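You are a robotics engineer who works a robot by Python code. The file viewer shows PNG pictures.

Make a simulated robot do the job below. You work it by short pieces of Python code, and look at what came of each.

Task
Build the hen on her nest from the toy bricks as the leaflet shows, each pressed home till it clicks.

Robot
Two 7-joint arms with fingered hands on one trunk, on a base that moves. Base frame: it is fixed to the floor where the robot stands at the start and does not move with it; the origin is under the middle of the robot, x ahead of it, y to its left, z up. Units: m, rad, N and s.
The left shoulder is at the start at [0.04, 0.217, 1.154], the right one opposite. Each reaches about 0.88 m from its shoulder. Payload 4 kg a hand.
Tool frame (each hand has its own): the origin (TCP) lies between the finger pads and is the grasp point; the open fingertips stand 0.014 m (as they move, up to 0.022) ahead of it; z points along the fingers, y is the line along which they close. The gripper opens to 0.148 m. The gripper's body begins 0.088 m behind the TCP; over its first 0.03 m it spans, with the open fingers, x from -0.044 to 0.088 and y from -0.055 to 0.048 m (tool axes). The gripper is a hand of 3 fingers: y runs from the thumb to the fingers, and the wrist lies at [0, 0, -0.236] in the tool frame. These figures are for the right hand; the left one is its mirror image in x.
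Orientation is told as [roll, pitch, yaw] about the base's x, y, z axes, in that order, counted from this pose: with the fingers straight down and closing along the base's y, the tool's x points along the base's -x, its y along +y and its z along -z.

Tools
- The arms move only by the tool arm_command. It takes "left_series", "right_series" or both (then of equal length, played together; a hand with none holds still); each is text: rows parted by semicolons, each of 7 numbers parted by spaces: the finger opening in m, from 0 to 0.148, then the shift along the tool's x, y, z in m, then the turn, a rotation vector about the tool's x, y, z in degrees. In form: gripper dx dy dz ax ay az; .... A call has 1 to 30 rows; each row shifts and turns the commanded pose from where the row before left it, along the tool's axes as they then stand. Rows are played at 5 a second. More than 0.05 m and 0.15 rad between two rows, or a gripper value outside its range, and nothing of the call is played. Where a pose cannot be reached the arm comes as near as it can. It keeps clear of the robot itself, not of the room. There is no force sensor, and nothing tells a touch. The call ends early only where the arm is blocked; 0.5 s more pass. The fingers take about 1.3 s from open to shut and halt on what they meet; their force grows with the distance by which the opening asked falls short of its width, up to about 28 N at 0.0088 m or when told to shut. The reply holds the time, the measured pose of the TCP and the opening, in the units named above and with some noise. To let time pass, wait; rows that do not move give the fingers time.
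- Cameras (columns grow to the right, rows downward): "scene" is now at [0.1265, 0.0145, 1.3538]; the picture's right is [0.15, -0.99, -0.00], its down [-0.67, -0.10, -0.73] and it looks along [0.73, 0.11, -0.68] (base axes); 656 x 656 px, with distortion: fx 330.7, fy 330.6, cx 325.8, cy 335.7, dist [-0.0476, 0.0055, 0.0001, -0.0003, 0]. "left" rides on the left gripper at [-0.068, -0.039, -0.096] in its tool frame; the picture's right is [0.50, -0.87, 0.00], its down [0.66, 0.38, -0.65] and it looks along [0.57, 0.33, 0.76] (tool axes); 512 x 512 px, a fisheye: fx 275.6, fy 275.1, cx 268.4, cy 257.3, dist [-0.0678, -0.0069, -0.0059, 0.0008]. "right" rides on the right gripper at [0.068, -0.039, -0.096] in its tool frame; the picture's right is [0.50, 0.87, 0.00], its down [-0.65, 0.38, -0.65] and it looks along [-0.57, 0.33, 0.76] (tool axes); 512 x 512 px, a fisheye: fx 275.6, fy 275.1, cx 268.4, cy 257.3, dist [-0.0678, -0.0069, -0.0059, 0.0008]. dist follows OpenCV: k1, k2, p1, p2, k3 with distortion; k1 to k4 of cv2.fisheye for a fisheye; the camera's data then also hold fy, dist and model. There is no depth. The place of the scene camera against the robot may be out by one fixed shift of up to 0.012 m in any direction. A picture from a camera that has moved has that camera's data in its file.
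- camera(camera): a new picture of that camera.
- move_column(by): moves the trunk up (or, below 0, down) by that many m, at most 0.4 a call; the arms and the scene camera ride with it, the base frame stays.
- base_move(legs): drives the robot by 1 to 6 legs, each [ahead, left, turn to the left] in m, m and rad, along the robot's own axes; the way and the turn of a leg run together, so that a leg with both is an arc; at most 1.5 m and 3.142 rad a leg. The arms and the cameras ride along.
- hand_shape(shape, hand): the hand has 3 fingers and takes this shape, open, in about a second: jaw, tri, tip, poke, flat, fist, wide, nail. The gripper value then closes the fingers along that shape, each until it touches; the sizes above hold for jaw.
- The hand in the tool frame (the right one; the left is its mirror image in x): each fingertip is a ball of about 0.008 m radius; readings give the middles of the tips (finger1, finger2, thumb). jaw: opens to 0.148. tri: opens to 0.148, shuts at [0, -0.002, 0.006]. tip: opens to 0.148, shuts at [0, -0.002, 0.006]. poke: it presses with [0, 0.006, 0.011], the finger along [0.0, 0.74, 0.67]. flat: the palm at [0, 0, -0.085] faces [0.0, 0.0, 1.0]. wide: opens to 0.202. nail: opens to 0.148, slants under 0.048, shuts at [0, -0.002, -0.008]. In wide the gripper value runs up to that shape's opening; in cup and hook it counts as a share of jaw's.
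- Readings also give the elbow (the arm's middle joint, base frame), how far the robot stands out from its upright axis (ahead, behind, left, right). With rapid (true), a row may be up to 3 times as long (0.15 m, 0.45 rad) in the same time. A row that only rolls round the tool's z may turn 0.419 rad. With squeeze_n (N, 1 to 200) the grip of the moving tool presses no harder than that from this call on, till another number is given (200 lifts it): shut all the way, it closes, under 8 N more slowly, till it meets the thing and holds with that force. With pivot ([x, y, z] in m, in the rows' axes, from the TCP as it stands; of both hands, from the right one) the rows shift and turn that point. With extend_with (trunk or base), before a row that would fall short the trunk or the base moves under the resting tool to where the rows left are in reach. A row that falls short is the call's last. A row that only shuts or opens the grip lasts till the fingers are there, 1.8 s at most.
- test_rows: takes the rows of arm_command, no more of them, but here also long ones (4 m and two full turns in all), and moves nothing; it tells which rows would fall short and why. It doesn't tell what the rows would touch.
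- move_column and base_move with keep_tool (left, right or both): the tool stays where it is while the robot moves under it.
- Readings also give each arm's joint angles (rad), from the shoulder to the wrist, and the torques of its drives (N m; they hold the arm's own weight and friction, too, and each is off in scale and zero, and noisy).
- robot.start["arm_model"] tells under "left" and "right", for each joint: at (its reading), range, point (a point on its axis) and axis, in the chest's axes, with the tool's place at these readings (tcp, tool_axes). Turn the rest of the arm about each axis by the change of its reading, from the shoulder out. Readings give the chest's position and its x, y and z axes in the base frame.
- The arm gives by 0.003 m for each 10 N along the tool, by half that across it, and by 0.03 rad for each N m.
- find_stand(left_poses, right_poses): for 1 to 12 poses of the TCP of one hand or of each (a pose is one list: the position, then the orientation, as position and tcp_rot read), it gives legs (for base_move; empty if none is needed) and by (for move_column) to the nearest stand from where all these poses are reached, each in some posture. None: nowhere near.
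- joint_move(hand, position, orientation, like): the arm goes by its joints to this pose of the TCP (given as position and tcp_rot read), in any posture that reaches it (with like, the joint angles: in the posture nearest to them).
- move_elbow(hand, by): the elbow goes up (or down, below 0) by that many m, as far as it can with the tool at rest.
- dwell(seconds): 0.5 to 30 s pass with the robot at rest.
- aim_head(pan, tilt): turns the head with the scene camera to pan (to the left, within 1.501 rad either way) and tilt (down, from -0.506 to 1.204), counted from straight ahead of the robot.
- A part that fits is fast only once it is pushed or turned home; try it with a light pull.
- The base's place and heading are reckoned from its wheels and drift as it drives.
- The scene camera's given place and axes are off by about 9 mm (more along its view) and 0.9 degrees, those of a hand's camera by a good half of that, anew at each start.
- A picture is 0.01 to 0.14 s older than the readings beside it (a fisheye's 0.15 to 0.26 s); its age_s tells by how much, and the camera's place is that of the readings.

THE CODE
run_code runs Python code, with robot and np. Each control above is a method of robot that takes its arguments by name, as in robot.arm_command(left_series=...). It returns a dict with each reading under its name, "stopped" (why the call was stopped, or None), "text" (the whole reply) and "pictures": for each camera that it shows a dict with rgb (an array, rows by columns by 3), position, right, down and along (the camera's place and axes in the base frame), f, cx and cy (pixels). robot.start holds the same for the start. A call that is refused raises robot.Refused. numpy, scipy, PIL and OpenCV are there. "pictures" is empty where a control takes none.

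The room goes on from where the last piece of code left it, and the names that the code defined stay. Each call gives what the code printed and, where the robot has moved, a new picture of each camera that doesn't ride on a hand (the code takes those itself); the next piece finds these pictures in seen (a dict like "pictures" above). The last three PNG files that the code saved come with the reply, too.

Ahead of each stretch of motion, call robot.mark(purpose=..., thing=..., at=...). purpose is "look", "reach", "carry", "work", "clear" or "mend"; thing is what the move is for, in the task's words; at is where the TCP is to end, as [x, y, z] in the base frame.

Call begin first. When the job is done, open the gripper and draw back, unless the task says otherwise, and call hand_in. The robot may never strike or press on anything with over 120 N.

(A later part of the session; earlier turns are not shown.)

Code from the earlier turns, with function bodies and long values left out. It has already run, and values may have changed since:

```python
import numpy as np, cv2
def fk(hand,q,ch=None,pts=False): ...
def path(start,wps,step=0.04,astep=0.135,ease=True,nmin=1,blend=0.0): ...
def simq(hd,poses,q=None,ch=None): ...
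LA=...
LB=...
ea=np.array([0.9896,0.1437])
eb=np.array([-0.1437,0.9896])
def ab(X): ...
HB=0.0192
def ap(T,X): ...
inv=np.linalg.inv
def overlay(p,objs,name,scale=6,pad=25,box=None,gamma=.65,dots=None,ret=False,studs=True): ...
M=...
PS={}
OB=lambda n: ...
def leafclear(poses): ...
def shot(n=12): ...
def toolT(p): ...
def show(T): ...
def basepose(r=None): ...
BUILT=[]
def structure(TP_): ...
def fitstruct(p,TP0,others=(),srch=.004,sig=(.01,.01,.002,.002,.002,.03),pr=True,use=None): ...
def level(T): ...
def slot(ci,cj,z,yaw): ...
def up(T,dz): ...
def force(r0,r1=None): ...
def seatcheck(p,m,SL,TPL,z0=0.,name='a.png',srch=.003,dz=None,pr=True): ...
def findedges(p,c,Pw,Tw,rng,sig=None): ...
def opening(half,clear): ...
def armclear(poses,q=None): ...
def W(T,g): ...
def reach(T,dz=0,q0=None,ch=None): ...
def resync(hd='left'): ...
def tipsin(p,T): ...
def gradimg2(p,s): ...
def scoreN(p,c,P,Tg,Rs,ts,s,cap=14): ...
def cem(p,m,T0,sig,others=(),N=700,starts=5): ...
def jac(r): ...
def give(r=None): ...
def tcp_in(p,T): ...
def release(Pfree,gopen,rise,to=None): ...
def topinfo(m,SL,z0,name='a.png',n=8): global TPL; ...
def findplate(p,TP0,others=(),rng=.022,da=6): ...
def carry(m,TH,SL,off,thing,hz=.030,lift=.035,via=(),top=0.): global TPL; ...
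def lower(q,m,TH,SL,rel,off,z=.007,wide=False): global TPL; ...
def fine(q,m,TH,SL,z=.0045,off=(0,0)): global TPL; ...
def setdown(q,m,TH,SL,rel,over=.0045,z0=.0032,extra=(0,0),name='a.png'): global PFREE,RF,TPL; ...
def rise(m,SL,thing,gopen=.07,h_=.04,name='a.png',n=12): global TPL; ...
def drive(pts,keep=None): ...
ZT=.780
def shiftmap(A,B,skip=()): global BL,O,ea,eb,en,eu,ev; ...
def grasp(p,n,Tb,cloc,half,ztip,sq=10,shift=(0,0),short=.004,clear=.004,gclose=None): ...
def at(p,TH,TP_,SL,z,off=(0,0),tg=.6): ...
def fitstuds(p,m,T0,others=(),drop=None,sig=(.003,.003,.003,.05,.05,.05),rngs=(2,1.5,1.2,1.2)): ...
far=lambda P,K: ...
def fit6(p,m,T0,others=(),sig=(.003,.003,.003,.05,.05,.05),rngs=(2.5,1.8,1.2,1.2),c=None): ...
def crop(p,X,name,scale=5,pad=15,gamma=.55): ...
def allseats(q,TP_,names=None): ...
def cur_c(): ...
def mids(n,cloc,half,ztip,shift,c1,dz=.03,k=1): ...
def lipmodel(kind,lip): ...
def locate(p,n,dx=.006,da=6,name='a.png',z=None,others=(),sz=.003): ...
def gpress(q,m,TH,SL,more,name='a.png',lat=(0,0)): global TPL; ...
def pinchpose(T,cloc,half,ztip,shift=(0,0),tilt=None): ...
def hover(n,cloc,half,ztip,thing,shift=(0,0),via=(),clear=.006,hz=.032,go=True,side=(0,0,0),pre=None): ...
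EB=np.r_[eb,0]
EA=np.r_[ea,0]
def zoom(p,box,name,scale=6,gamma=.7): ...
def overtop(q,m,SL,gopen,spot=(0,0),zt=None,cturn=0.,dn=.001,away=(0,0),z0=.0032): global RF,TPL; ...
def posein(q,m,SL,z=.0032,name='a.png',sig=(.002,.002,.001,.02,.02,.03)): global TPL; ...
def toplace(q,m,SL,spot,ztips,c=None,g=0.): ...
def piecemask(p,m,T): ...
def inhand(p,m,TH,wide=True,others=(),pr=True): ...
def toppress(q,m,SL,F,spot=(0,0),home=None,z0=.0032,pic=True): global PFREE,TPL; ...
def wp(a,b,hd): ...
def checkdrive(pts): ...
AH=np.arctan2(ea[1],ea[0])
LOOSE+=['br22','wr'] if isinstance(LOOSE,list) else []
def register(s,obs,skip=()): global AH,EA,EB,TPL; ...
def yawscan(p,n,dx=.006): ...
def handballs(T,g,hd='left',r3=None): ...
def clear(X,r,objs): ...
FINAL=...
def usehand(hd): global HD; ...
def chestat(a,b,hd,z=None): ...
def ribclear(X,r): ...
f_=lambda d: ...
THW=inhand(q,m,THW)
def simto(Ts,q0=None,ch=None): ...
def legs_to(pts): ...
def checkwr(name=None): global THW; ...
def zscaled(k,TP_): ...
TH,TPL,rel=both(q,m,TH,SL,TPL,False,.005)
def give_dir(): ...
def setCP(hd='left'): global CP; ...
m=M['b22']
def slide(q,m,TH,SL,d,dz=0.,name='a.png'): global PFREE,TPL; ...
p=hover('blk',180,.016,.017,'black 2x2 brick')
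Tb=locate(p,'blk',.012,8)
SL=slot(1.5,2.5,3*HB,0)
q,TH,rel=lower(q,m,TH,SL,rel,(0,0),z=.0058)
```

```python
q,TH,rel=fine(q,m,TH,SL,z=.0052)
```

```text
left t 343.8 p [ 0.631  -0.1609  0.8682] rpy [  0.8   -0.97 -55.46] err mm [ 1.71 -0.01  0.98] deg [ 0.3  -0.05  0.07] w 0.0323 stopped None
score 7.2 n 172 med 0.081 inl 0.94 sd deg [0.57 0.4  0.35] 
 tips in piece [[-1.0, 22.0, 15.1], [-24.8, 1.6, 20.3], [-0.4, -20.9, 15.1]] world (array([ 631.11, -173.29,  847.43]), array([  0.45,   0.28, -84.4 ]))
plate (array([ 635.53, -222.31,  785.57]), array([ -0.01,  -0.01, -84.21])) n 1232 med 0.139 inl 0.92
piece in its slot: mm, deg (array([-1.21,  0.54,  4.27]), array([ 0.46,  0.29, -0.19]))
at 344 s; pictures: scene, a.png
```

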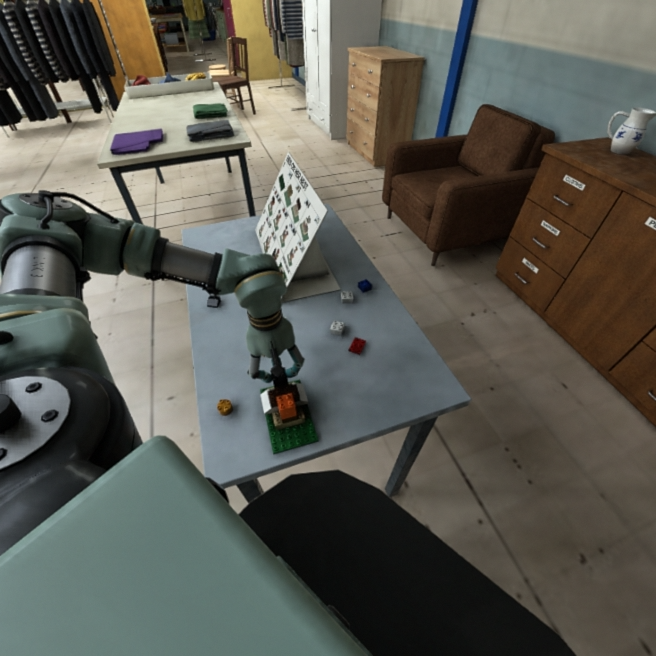

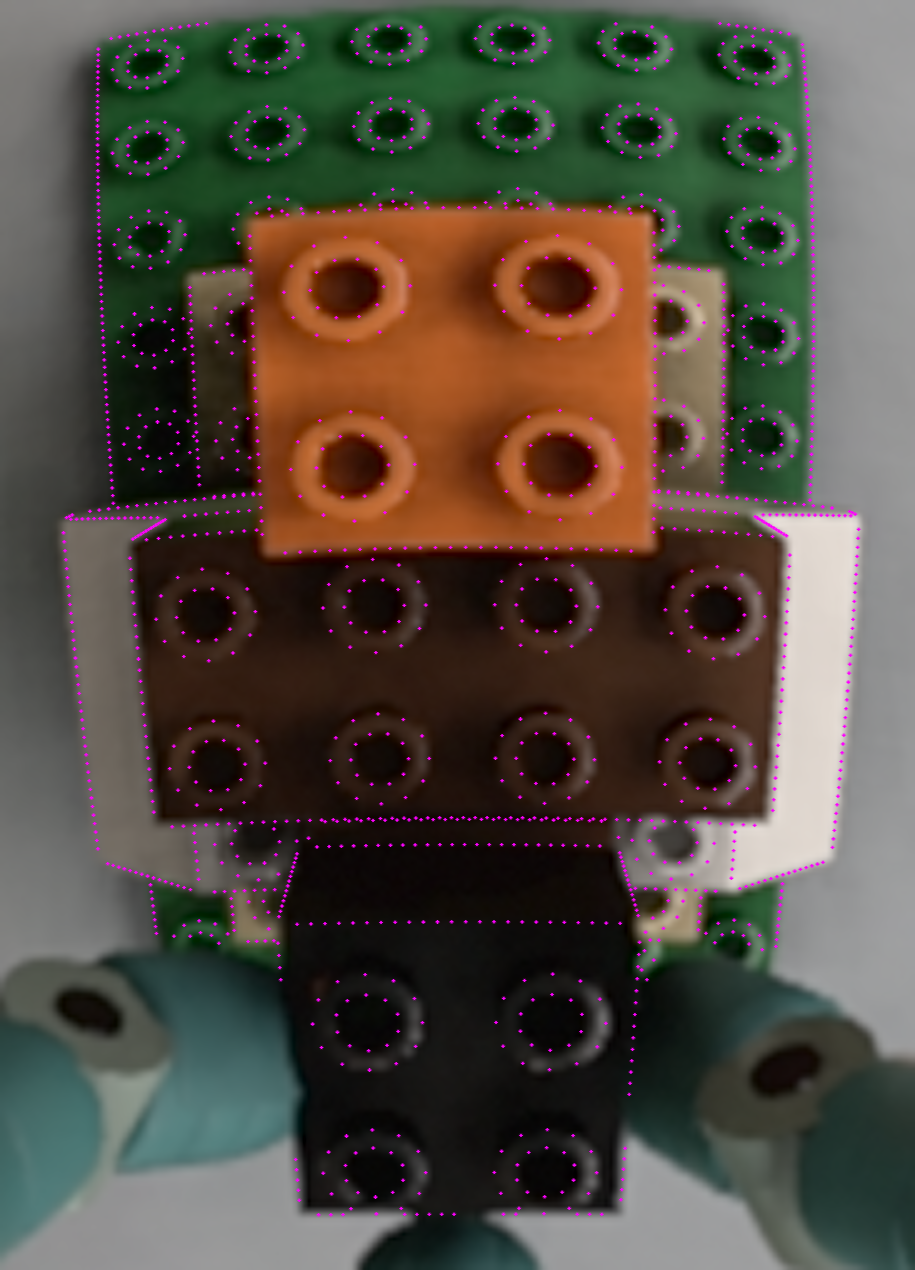

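```python
robot.mark(purpose='work',thing='black 2x2 brick',at=list(map(float,(TPL@SL@inv(TH))[:3,3])))
setCP();q,TH,rel=setdown(q,m,TH,SL,rel,over=.002,extra=(-.0002,.0001))
```

```text
CP [-0.17  0.01 -1.  ]
left t 344.4 p [ 0.6298 -0.1624  0.8666] rpy [  0.86  -0.97 -55.46] err mm [ 1.18 -0.48  2.44] deg [ 0.33 -0.1   0.07] w 0.0323 stopped None
F [0.6 0.2 2.9] [[-0.0197, 0.0122, 0.006], [0.0098, 0.0062, 0.0009], [-0.0006, -0.0253, 0.006]]
score 7.2 n 163 med 0.088 inl 0.94 sd deg [0.54 0.48 0.34] 
 tips in piece [[-1.5, 21.2, 16.1], [-24.6, 1.7, 20.3], [-0.2, -20.8, 15.5]] world (array([ 630.9 , -174.24,  844.62]), array([  0.38,   0.84, -84.26]))
plate (array([ 635.68, -222.94,  784.84]), array([  0.04,  -0.12, -84.28])) n 1212 med 0.14 inl 0.92
piece in its slot: mm, deg (array([-0.81,  0.14,  2.28]), array([0.34, 0.97, 0.02]))
at 344 s; pictures: scene, a.png
```

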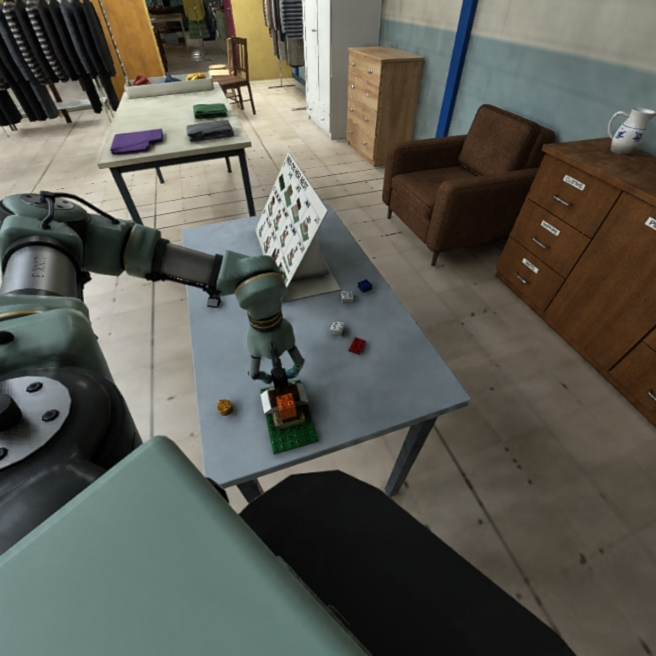

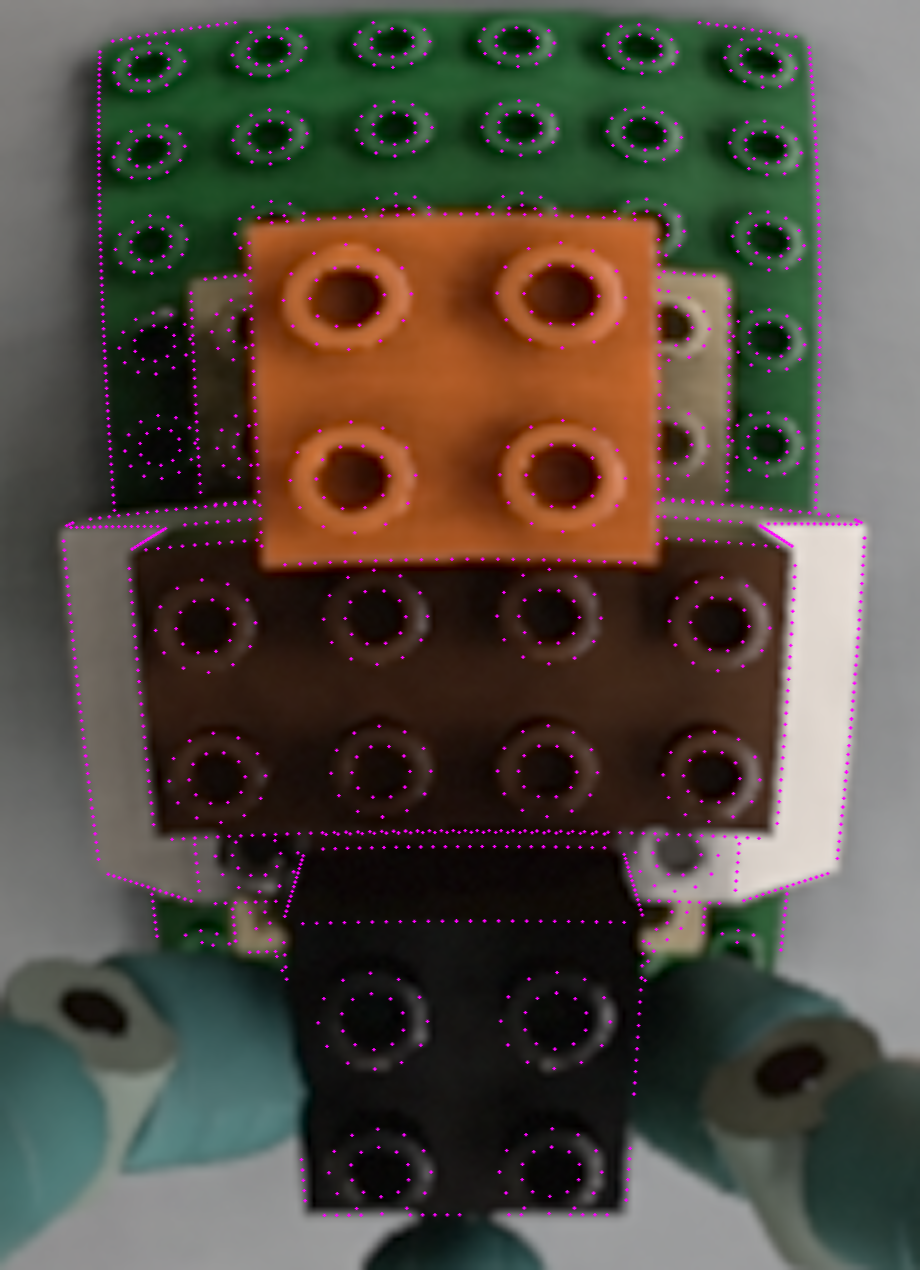

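```python
q,TH,rel=gpress(q,m,TH,SL,.009,lat=(.0004,0))
```

```text
left t 345.7 p [ 0.6304 -0.162   0.8618] rpy [  0.92  -1.26 -55.52] err mm [3.27 0.23 6.64] deg [ 0.13 -0.31  0.01] w 0.0332 stopped None
F [-0.2  0.9 14.8] [[-0.0197, 0.0122, 0.006], [0.0098, 0.0062, 0.0009], [0.0001, -0.0244, 0.0057]]
score 7.5 n 169 med 0.086 inl 0.95 sd deg [0.62 0.56 0.36] 
 tips in piece [[-1.8, 21.0, 13.2], [-24.8, 1.4, 18.1], [-1.6, -20.6, 13.0]] world (array([ 631.95, -175.21,  843.26]), array([  0.65,  -0.58, -84.22]))
plate (array([ 636.49, -223.24,  786.08]), array([  0.02,  -0.1 , -84.22])) n 1170 med 0.147 inl 0.93
piece in its slot: mm, deg (array([-0.15,  0.33, -0.35]), array([ 0.63, -0.48,  0.01]))
at 346 s; pictures: scene, a.png
```

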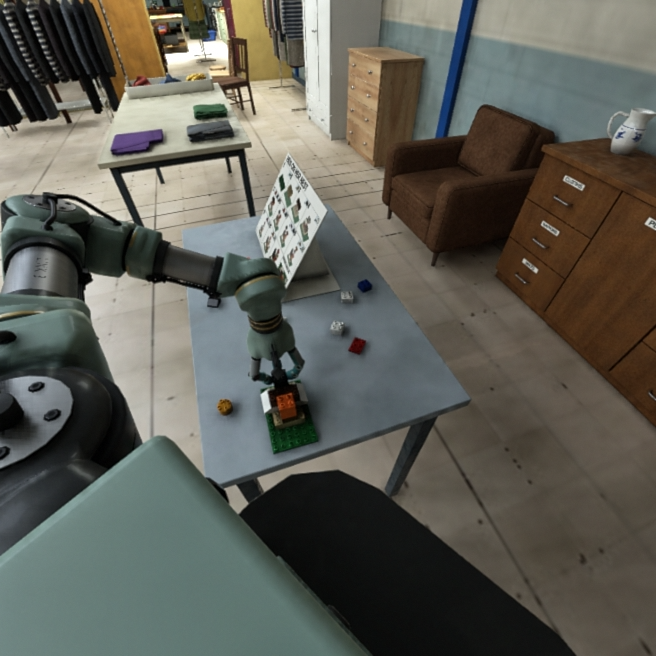

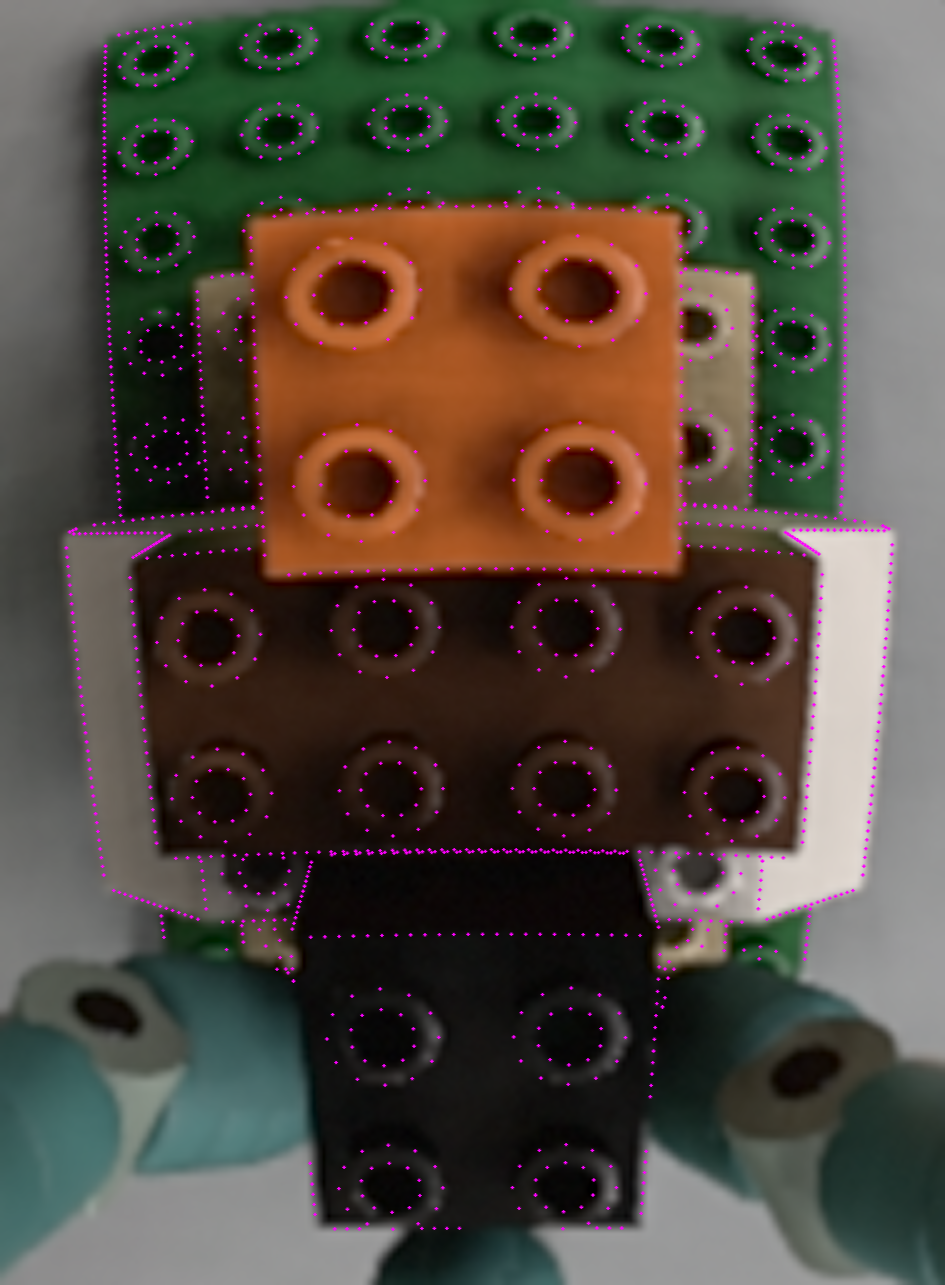

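```python
q=overtop(q,m,SL,opening(.016,.001),(0.001,0),dn=.005,z0=0.,zt=m['H']+.0041+.0093+.006+.005)
q=toppress(q,m,SL,24,(0.001,0),z0=0.)
q,rel=rise(m,SL,'black 2x2 brick',opening(.016,.006),h_=.035)
```

```text
left t 349.6 p [ 0.6307 -0.1775  0.8878] rpy [  0.11   0.17 -54.14] err mm [ 1.08 -0.88 -0.36] deg [0.21 0.01 0.08] w 0.0 stopped None
plate (array([ 636.32, -223.  ,  785.75]), array([ -0.01,  -0.05, -84.25])) n 1432 med 0.139 inl 0.92
tips in slot [[3.7, 6.2, 38.0], [-5.8, 1.4, 38.6], [4.3, -3.6, 38.9]]
left t 350.7 p [ 0.6288 -0.1784  0.8812] rpy [  0.34   0.23 -54.37] err mm [ 2.06 -1.46  8.1 ] deg [ 0.39 -0.15 -0.15] w 0.0 stopped None
plate (array([ 635.89, -223.58,  786.38]), array([ -0.06,  -0.03, -84.31])) n 1471 med 0.145 inl 0.89
F [ 0.3 -0.3 18.4] tips in slot [[3.9, 6.0, 31.8], [-5.8, 0.6, 33.9], [4.3, -4.4, 33.1]]
left t 352.6 p [ 0.6297 -0.1763  0.9188] rpy [  0.11   0.17 -54.2 ] err mm [1.38 0.72 1.34] deg [0.21 0.01 0.02] w 0.0532 stopped None
plate (array([ 636.15, -223.94,  786.24]), array([ -0.04,  -0.05, -84.31])) n 1429 med 0.105 inl 0.96
score 8.4 n 203 inl 0.93 in slot: mm, deg (array([-0.12,  0.11, -1.13]), array([-0.27, -0.8 ,  0.22])) bottom z -1.4..-0.8
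at 353 s; pictures: scene, a.png
```

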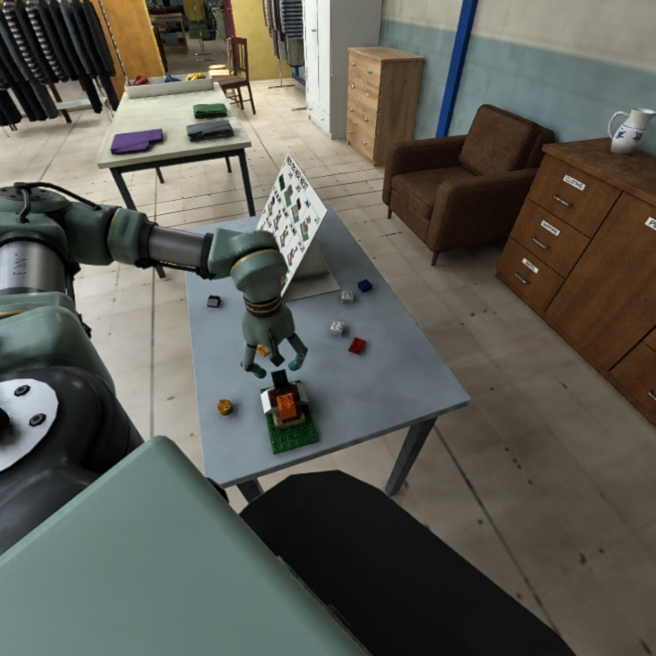

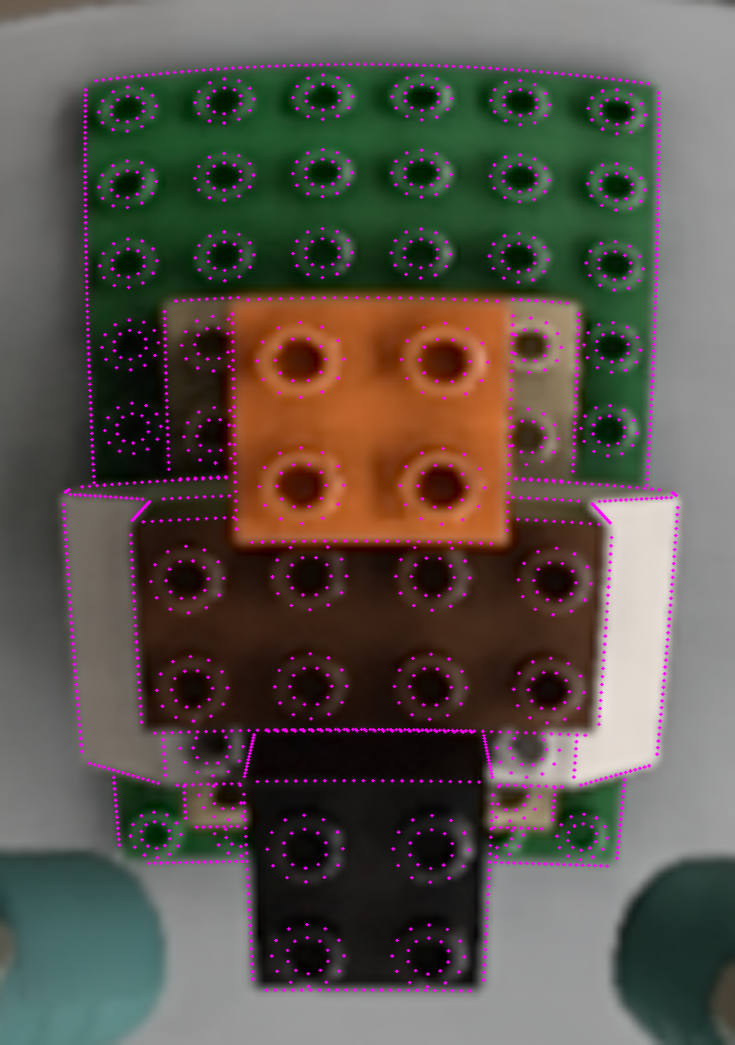

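```python
BUILT.append(('blk',m,SL))
for n in LOOSE: print(n,ab(PS[n][:2]).round(3),np.degrees(PS[n][2]-AH).round(1))
st=(-.295,.11,-38);pts=[wp(-.27,-.22,-8),wp(*st)];checkdrive(pts)
pts1=[wp(*st)];checkdrive(pts1)
ch=chestat(*st);qs=np.array([1.2,1.4,-1.8,2.0,-2.2,1.2,0.])
def rq(T,ch,q0=qs,hd='left'):
    best=None
    for q7 in (-2,0,2):
        q_=np.r_[q0[:6],q7];p0,R0_=fk(hd,q_,ch);pp=path((p0,R0_,0),[W(T,0)]);Q,E=simq(hd,pp,q_,ch)
        if best is None or E[-1]<best[1]-1e-3:best=(Q[-1].round(2),E[-1].round(4))
    return best
for n,cl,tl in(('blks',0,0),('redp',180,0),('w22a',180,0),('yelp',180,0),('w22b',90,14),('reds',180,0)):
    T=pinchpose(OB(n)[1],cl,.016,.016,tilt=tl);print(n,rq(T,ch),leafclear([W(up(T,z),.053) for z in(0,.03)]).round(3))
for n,cl,tl in(('blks',0,0),('redp',180,0),('w22b',180,14),('reds',180,0)):
    T=pinchpose(TPL@FINAL[n][1],cl,.016,.016,tilt=tl);print('place',n,rq(T,ch),rq(up(T,.05),ch))
qr=np.array([.86,.9,-1.2,1.8,-2.1,1.15,1.6])
print('wr',rq(TPL@FINAL['wr'][1]@inv(THW),ch,qr,'right'))
usehand('right');print('yr place',rq(pinchpose(TPL@FINAL['yr'][1],200,.016,.016,tilt=25),ch,qr,'right'))
for k in range(4): print('yr pick',k,np.degrees(PS['yr'][2]-AH).round()+20+90*k,rq(pinchpose(OB('yr')[1],20+90*k,.016,.016,tilt=25),ch,qr,'right'))
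usehand('left')
```

```text
blks [[0.074 0.524]] -119.2
redp [[0.408 0.234]] 46.3
yelp [[0.184 0.305]] 31.6
w22a [[0.382 0.305]] -36.6
w22b [[0.45  0.412]] -13.4
reds [[0.196 0.695]] 94.7
yr [[0.065 0.157]] -53.0
blue [[0.52  0.443]] 9.8
wp [[0.232 0.392]] -28.4
leg [-0.34  0.21 -0.66] len 0.40 table edge min 0.335 a -0.27 0.09 b -0.36 -0.22
   left [(0.19, 0.15), (0.17, 0.14), (0.16, 0.13), (0.14, 0.13), (0.12, 0.12)]
   right [(0.56, -0.46), (0.44, -0.52), (0.31, -0.56), (0.18, -0.58), (0.04, -0.58)]
leg [-0.15  0.3  -0.52] len 0.33 table edge min 0.295 a -0.31 -0.27 b -0.22 0.11
   left [(0.12, 0.12), (0.14, 0.15), (0.16, 0.18), (0.19, 0.2), (0.21, 0.21)]
   right [(0.04, -0.58), (-0.03, -0.54), (-0.1, -0.48), (-0.15, -0.42), (-0.2, -0.36)]
leg [-0.45  0.47 -1.18] len 0.65 table edge min 0.250 a -0.29 0.09 b -0.36 0.11
   left [(0.19, 0.15), (0.19, 0.17), (0.19, 0.19), (0.2, 0.2), (0.21, 0.21)]
   right [(0.56, -0.46), (0.37, -0.52), (0.16, -0.52), (-0.03, -0.47), (-0.2, -0.36)]
blks (array([ 1.32,  2.08, -2.38,  2.07, -2.3 ,  0.74,  0.7 ]), np.float64(0.0001)) [0.123 0.137]
redp (array([ 1.08,  1.06, -1.52,  1.18, -2.03,  1.34,  0.18]), np.float64(0.0)) [0.163 0.165]
w22a (array([ 1.12,  1.27, -1.7 ,  1.33, -1.89,  1.17, -1.27]), np.float64(0.0001)) [0.076 0.08 ]
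yelp (array([ 0.93,  1.49, -1.73,  2.13, -2.42,  1.12,  0.69]), np.float64(0.0001)) [0.103 0.112]
w22b (array([ 1.16,  1.12, -1.81,  0.78, -1.86,  1.23, -2.79]), np.float64(0.0001)) [0.026 0.03 ]
reds (array([ 1.72,  1.96, -2.47,  1.13, -1.52,  1.01,  0.08]), np.float64(0.0001)) [0.023 0.038]
place blks (array([ 1.2 ,  1.15, -1.59,  2.15, -2.38,  1.63,  1.7 ]), np.float64(0.0)) (array([ 1.32,  1.17, -1.56,  2.21, -2.32,  1.75,  1.65]), np.float64(0.0))
place redp (array([ 1.31,  1.02, -1.7 ,  2.09, -2.34,  1.6 , -1.35]), np.float64(0.0002)) (array([ 1.42,  1.04, -1.66,  2.15, -2.28,  1.71, -1.39]), np.float64(0.0002))
place w22b (array([ 1.44,  0.88, -1.76,  2.04, -2.35,  1.95, -1.45]), np.float64(0.0)) (array([ 1.55,  0.9 , -1.72,  2.08, -2.3 ,  2.05, -1.5 ]), np.float64(0.0))
place reds (array([ 1.42,  1.07, -1.67,  2.16, -2.28,  1.71, -1.4 ]), np.float64(0.0002)) (array([ 1.52,  1.08, -1.62,  2.19, -2.22,  1.83, -1.46]), np.float64(0.0))
wr (array([ 0.97, -0.37, -1.25,  0.72, -2.41,  1.41,  0.77]), np.float64(0.0001))
yr place (array([ 1.05, -0.35, -1.47,  0.76, -2.15,  1.62,  0.11]), np.float64(0.0001))
yr pick 0 -33.0 (array([ 1.1 , -0.38, -2.09,  1.46, -2.84,  1.87, -2.61]), np.float64(0.1524))
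yr pick 1 57.0 (array([ 0.76, -0.22, -1.57,  1.57, -2.84,  1.54,  1.71]), np.float64(0.0002))
yr pick 2 147.0 (array([ 0.89, -0.38, -1.53,  0.89, -2.47,  1.95, -0.36]), np.float64(0.1006))
yr pick 3 237.0 (array([ 0.93, -0.38, -1.86,  0.88, -2.84,  2.34, -1.84]), np.float64(0.2417))
at 353 s; pictures: none, as the robot has not moved
```

```python
robot.mark(purpose='reach',thing='black slope',at=[float(v) for v in np.r_[PS['blks'][:2],.80]])
r=drive(pts)
q=shot(12);TP0=findplate(q,TPL,[],.03,6);TP_=fitstruct(q,TP0,[],.002);print(show(TPL))
overlay(q,structure(TP_),'a.png',3,60)
```

```text
base [ 0.1634 -0.2624 -0.543 ] ab [[-0.2837  0.1298]] -31.1 None [1.468, 1.396, -1.812, 2.201, -2.255, 1.557, -2.801]
left t 357.5 p [ 0.6551 -0.1004  0.9188] rpy [   0.17    0.06 -123.53] err mm [0. 0. 0.] deg [0. 0. 0.] w 0.0538 stopped None
plate (array([ 644.76, -240.11,  784.99]), array([ -0.04,  -0.01, -86.05])) n 1705 med 0.15 inl 0.91
(array([ 636.15, -223.94,  786.24]), array([  0.  ,   0.  , -84.31]))
at 358 s; pictures: scene, a.png
```

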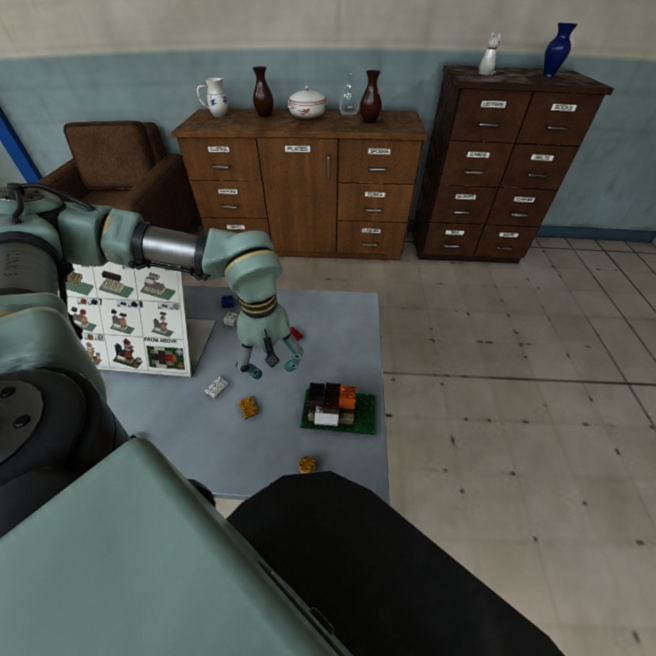

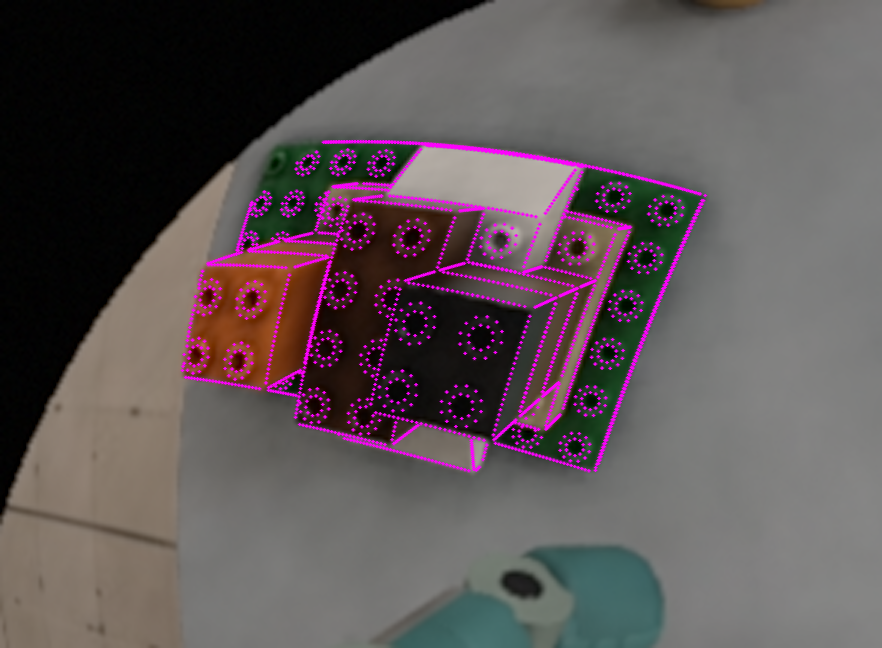

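```python
def remap(Told,Tnew,skip=()):
    global AH,EA,EB
    Pm=np.array([[-.2,0,0],[.2,0,0]]);shiftmap(ap(Told,Pm)[:,:2],ap(Tnew,Pm)[:,:2],skip);AH=np.arctan2(ea[1],ea[0]);EA=np.r_[ea,0];EB=np.r_[eb,0]
remap(TPL,level(TP_));TPL=level(TP_)
for n in('yelp','redp','wp','w22a','w22b','blue'):
    try:
        old=PS[n].copy();T=locate(q,n,.012,8,None)
        if abs(T[2,3]-ZT)>.006 or np.linalg.norm(PS[n][:2]-old[:2])>.015: PS[n]=old;print('  kept old')
    except Exception as e: print(n,'-')
overlay(q,[OB(n) for n in LOOSE if n not in('blks','reds')],'a.png',2,500)
print(ab(basepose()[:2]),np.degrees(basepose()[2]-AH),cur_c())
```

```text
map turned -1.74
yelp score 10.2 moved [2.3 0.2] (array([619.02, -37.69, 777.25]), array([ 0.  ,  0.  , 37.87])) 314 0.86
redp score 7.2 moved [ 5.5 -2.7] (array([852.32, -86.13, 775.7 ]), array([ 0.  ,  0.  , 52.52])) 273 0.95
wp -
w22a -
w22b score 6.7 moved [ 1.8 -6.3] (array([870.03,  92.42, 778.89]), array([ 0.  ,  0.  , -9.74])) 236 0.92
blue score 7.3 moved [ 4.1 -5.2] (array([938.5 , 131.49, 777.2 ]), array([ 0.  ,  0.  , 17.48])) 220 0.88
[[-0.2911  0.1325]] -37.550344754882715 26.470355637307463
at 358 s; pictures: a.png
```

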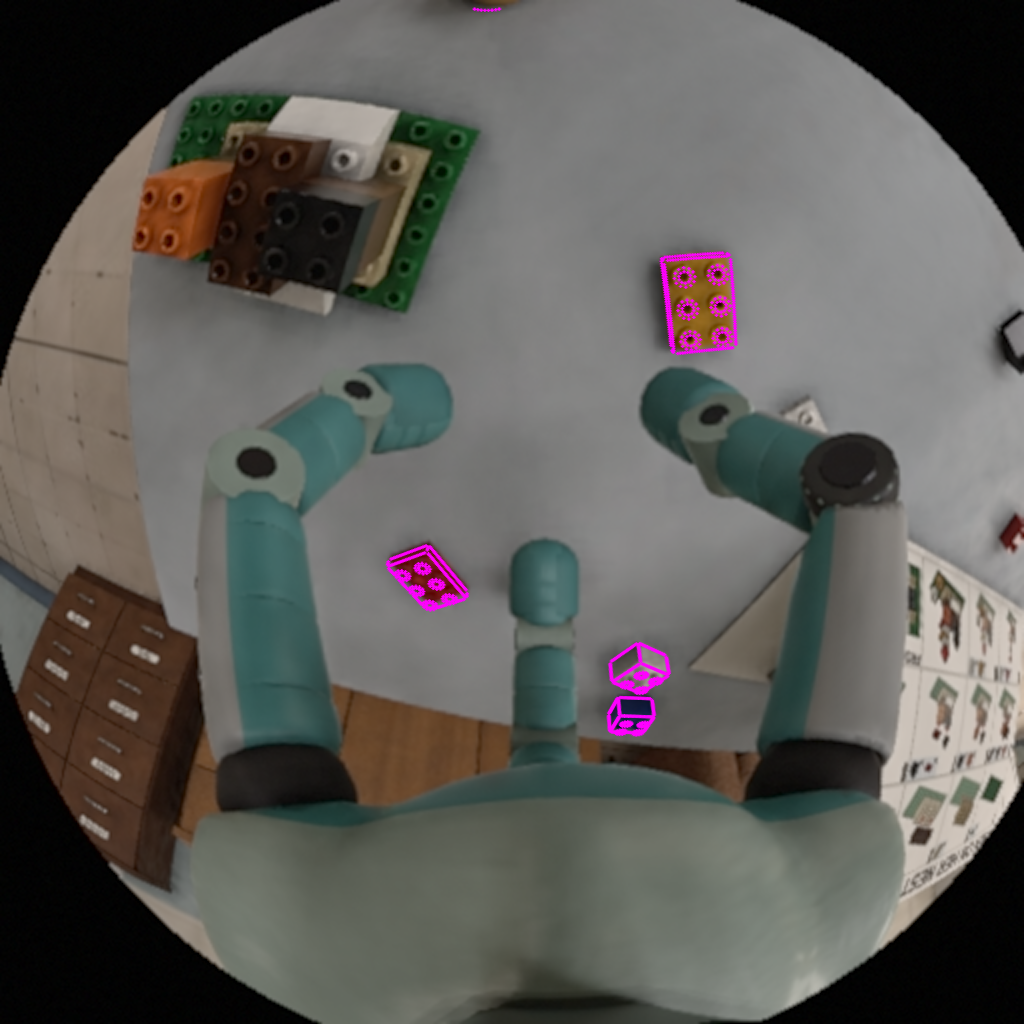

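```python
hover('blks',180,.016,.016,'black slope',(-.002,0),go=False)
T=pinchpose(OB('blks')[1],180,.016,.016,(-.002,0));print(simto([up(T,.03),T]))
```

```text
13 every row is in reach leaflet 0.114 (np.float64(0.206), array([ 1.4 ,  2.19, -2.24,  2.11, -2.23,  0.98, -2.7 ]), np.float64(0.0))
(array([ 1.41,  2.1 , -2.37,  2.04, -2.25,  0.83, -2.57]), np.float64(0.0), 11)
at 358 s; pictures: scene
```

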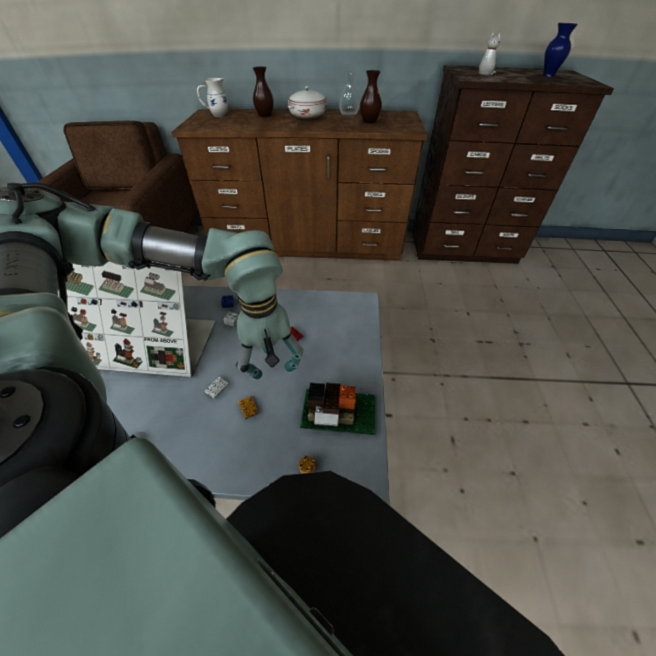

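```python
p=hover('blks',180,.016,.016,'black slope',(-.002,0))
Tb=locate(p,'blks',.014,10)
zoom(p,(0,0,512,512),'b.png',2)
```

```text
13 every row is in reach leaflet 0.114 (np.float64(0.206), array([ 1.4 ,  2.19, -2.24,  2.11, -2.23,  0.98, -2.7 ]), np.float64(0.0))
left t 360.3 p [0.4858 0.1817 0.8348] rpy [  0.    -0.17 -82.85] err mm [-2.4  -0.56  0.8 ] deg [-0.17 -0.02 -0.05] w 0.0538 stopped None
[1.258, 2.142, -2.217, 2.11, -2.189, 0.833, -2.594]
blks score 9.5 moved [2.9 0.5] (array([484.99, 168.18, 776.16]), array([   0.  ,    0.  , -113.65])) 173 0.98
at 360 s; pictures: scene, a.png, b.png
```

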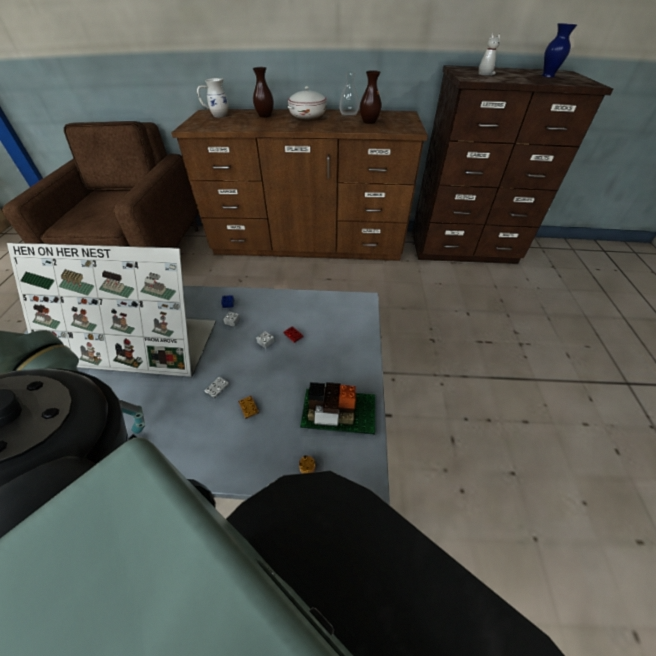

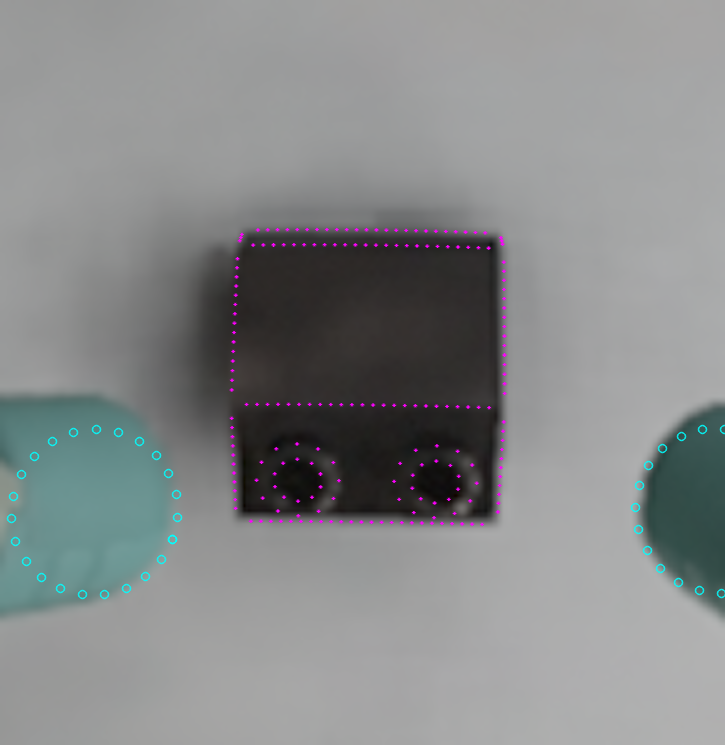

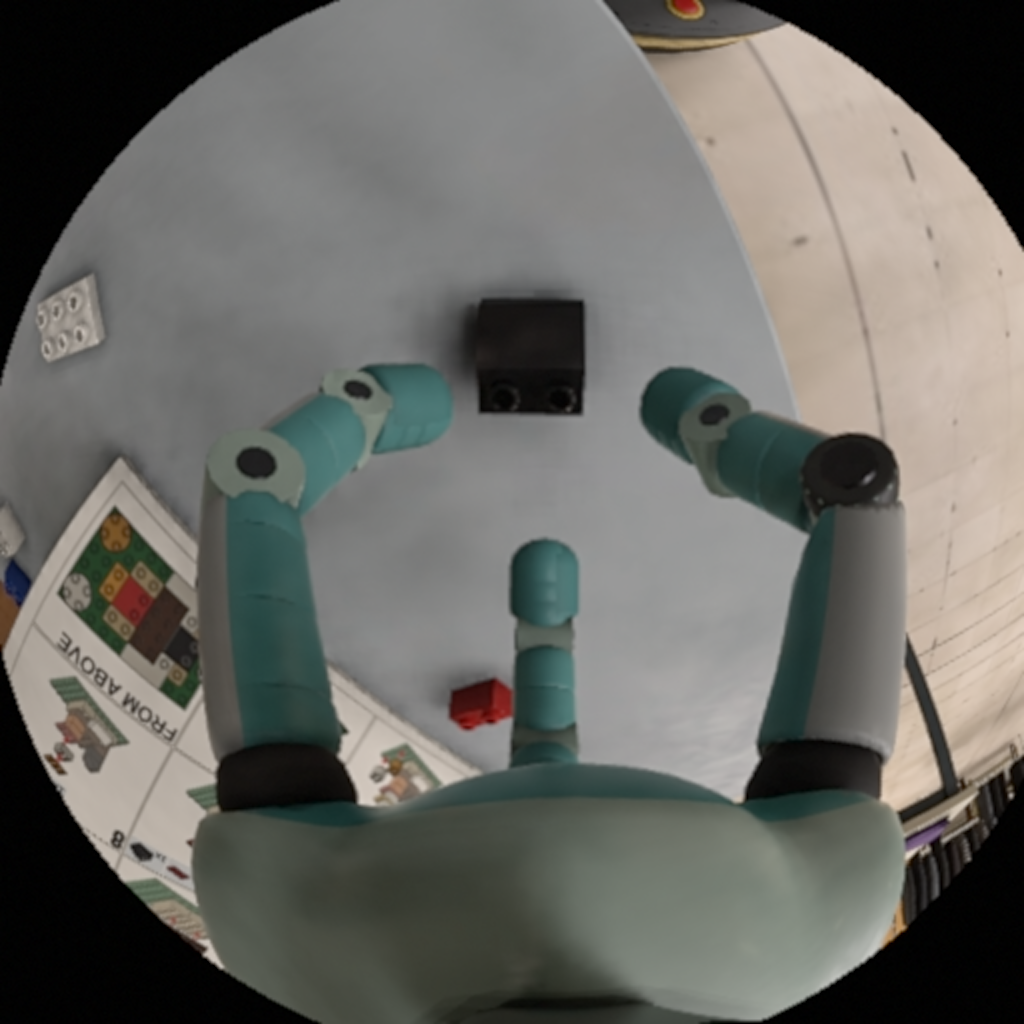

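```python
zoom(LA,(0,0,512,512),'a.png',2.6,.9);zoom(LB,(0,0,512,512),'b.png',2.6,.9)
```

```text
at 360 s; pictures: a.png, b.png
```

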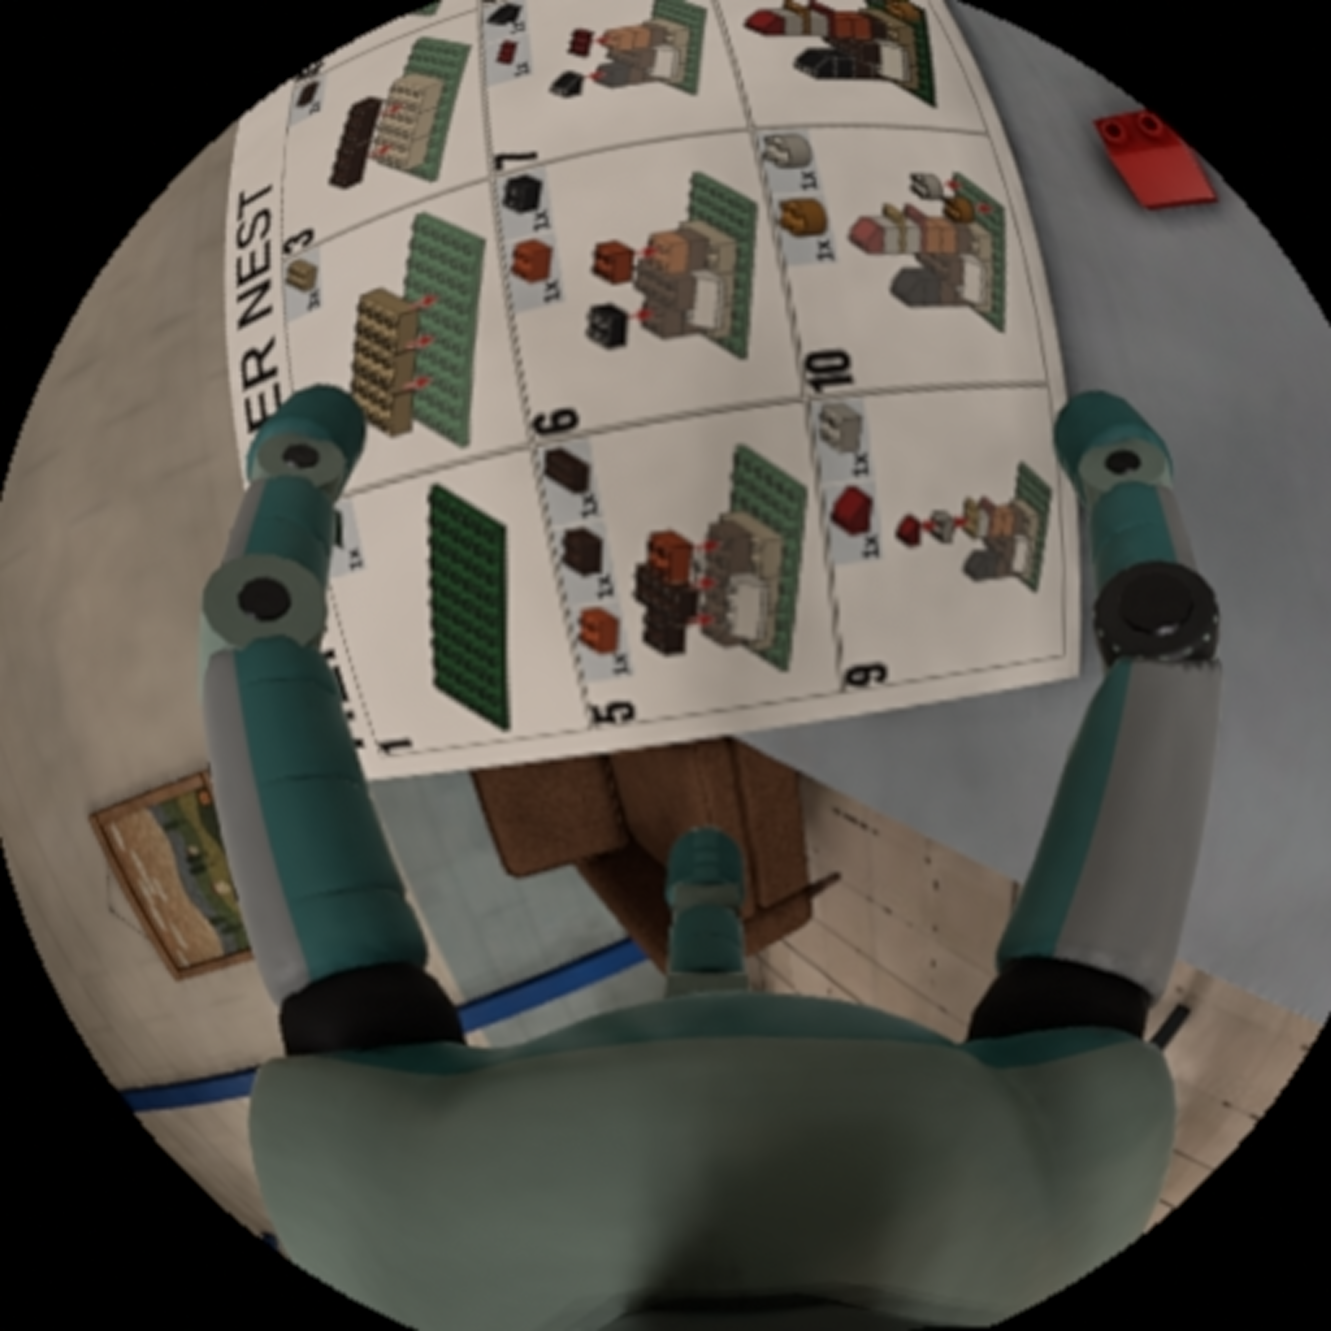

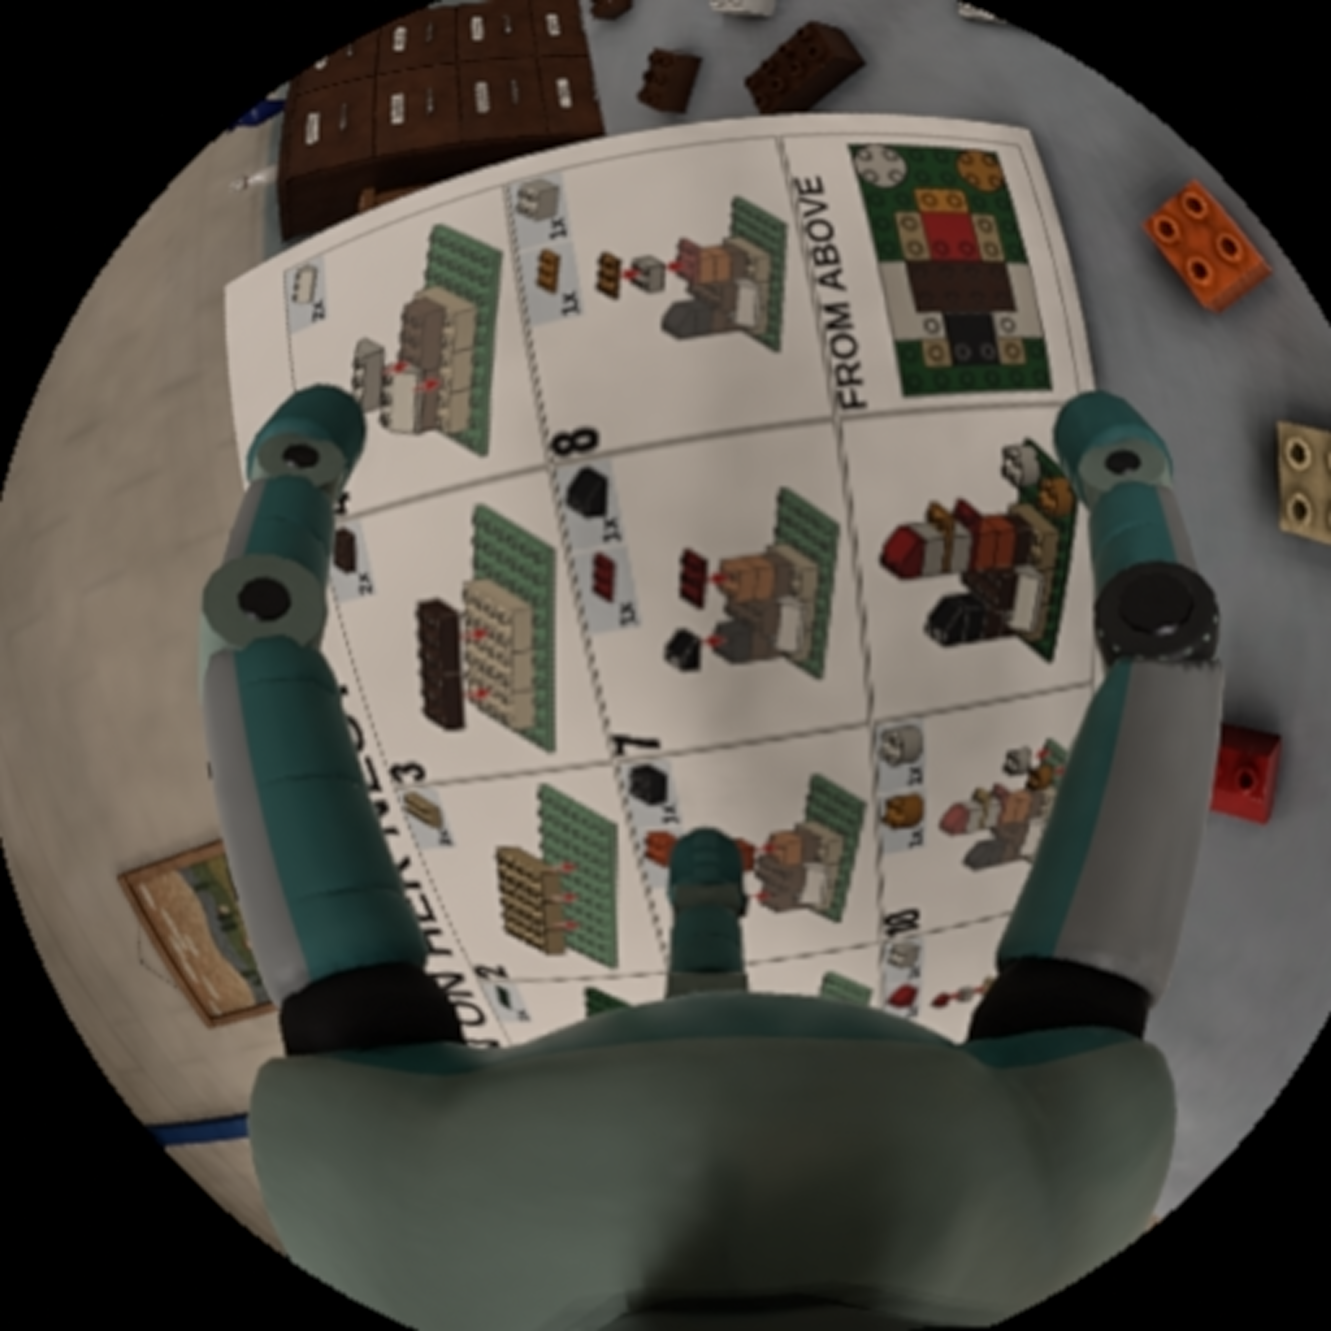

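```python
m=M['s22']
TH=grasp(p,'blks',up(Tb,.002),180,.016,.0155,10,shift=(-.002,0),gclose=.025)
```

```text
blks score 8.1 moved [ 1.5 -0.3] (array([486.51, 167.88, 779.79]), array([   0.  ,    0.  , -113.32])) 165 0.97
 tips before closing [[-1.5, 28.3, 16.3], [-50.4, 0.7, 16.7], [-1.1, -28.3, 15.4]]
 rest mm [-0.9 -1.6  0.2]
left t 363.8 p [0.491  0.1818 0.7988] rpy [ -0.06   0.4  -83.42] err mm [-1.65 -0.37 -0.72] deg [0.28 0.15 0.14] w 0.0301 stopped None
[[-0.0181, 0.0147, 0.0053], [0.0081, 0.0049, 0.0002], [-0.0001, -0.0231, 0.0049]]
score 7.9 n 142 med 0.123 inl 0.97 sd deg [0.91 0.66 0.52] 
 tips in piece [[-1.6, 20.5, 15.6], [-21.6, 0.8, 20.2], [-2.4, -21.3, 16.6]] world (array([490.21, 170.57, 778.18]), array([   0.51,    2.69, -107.74]))
at 364 s; pictures: scene, b.png
```

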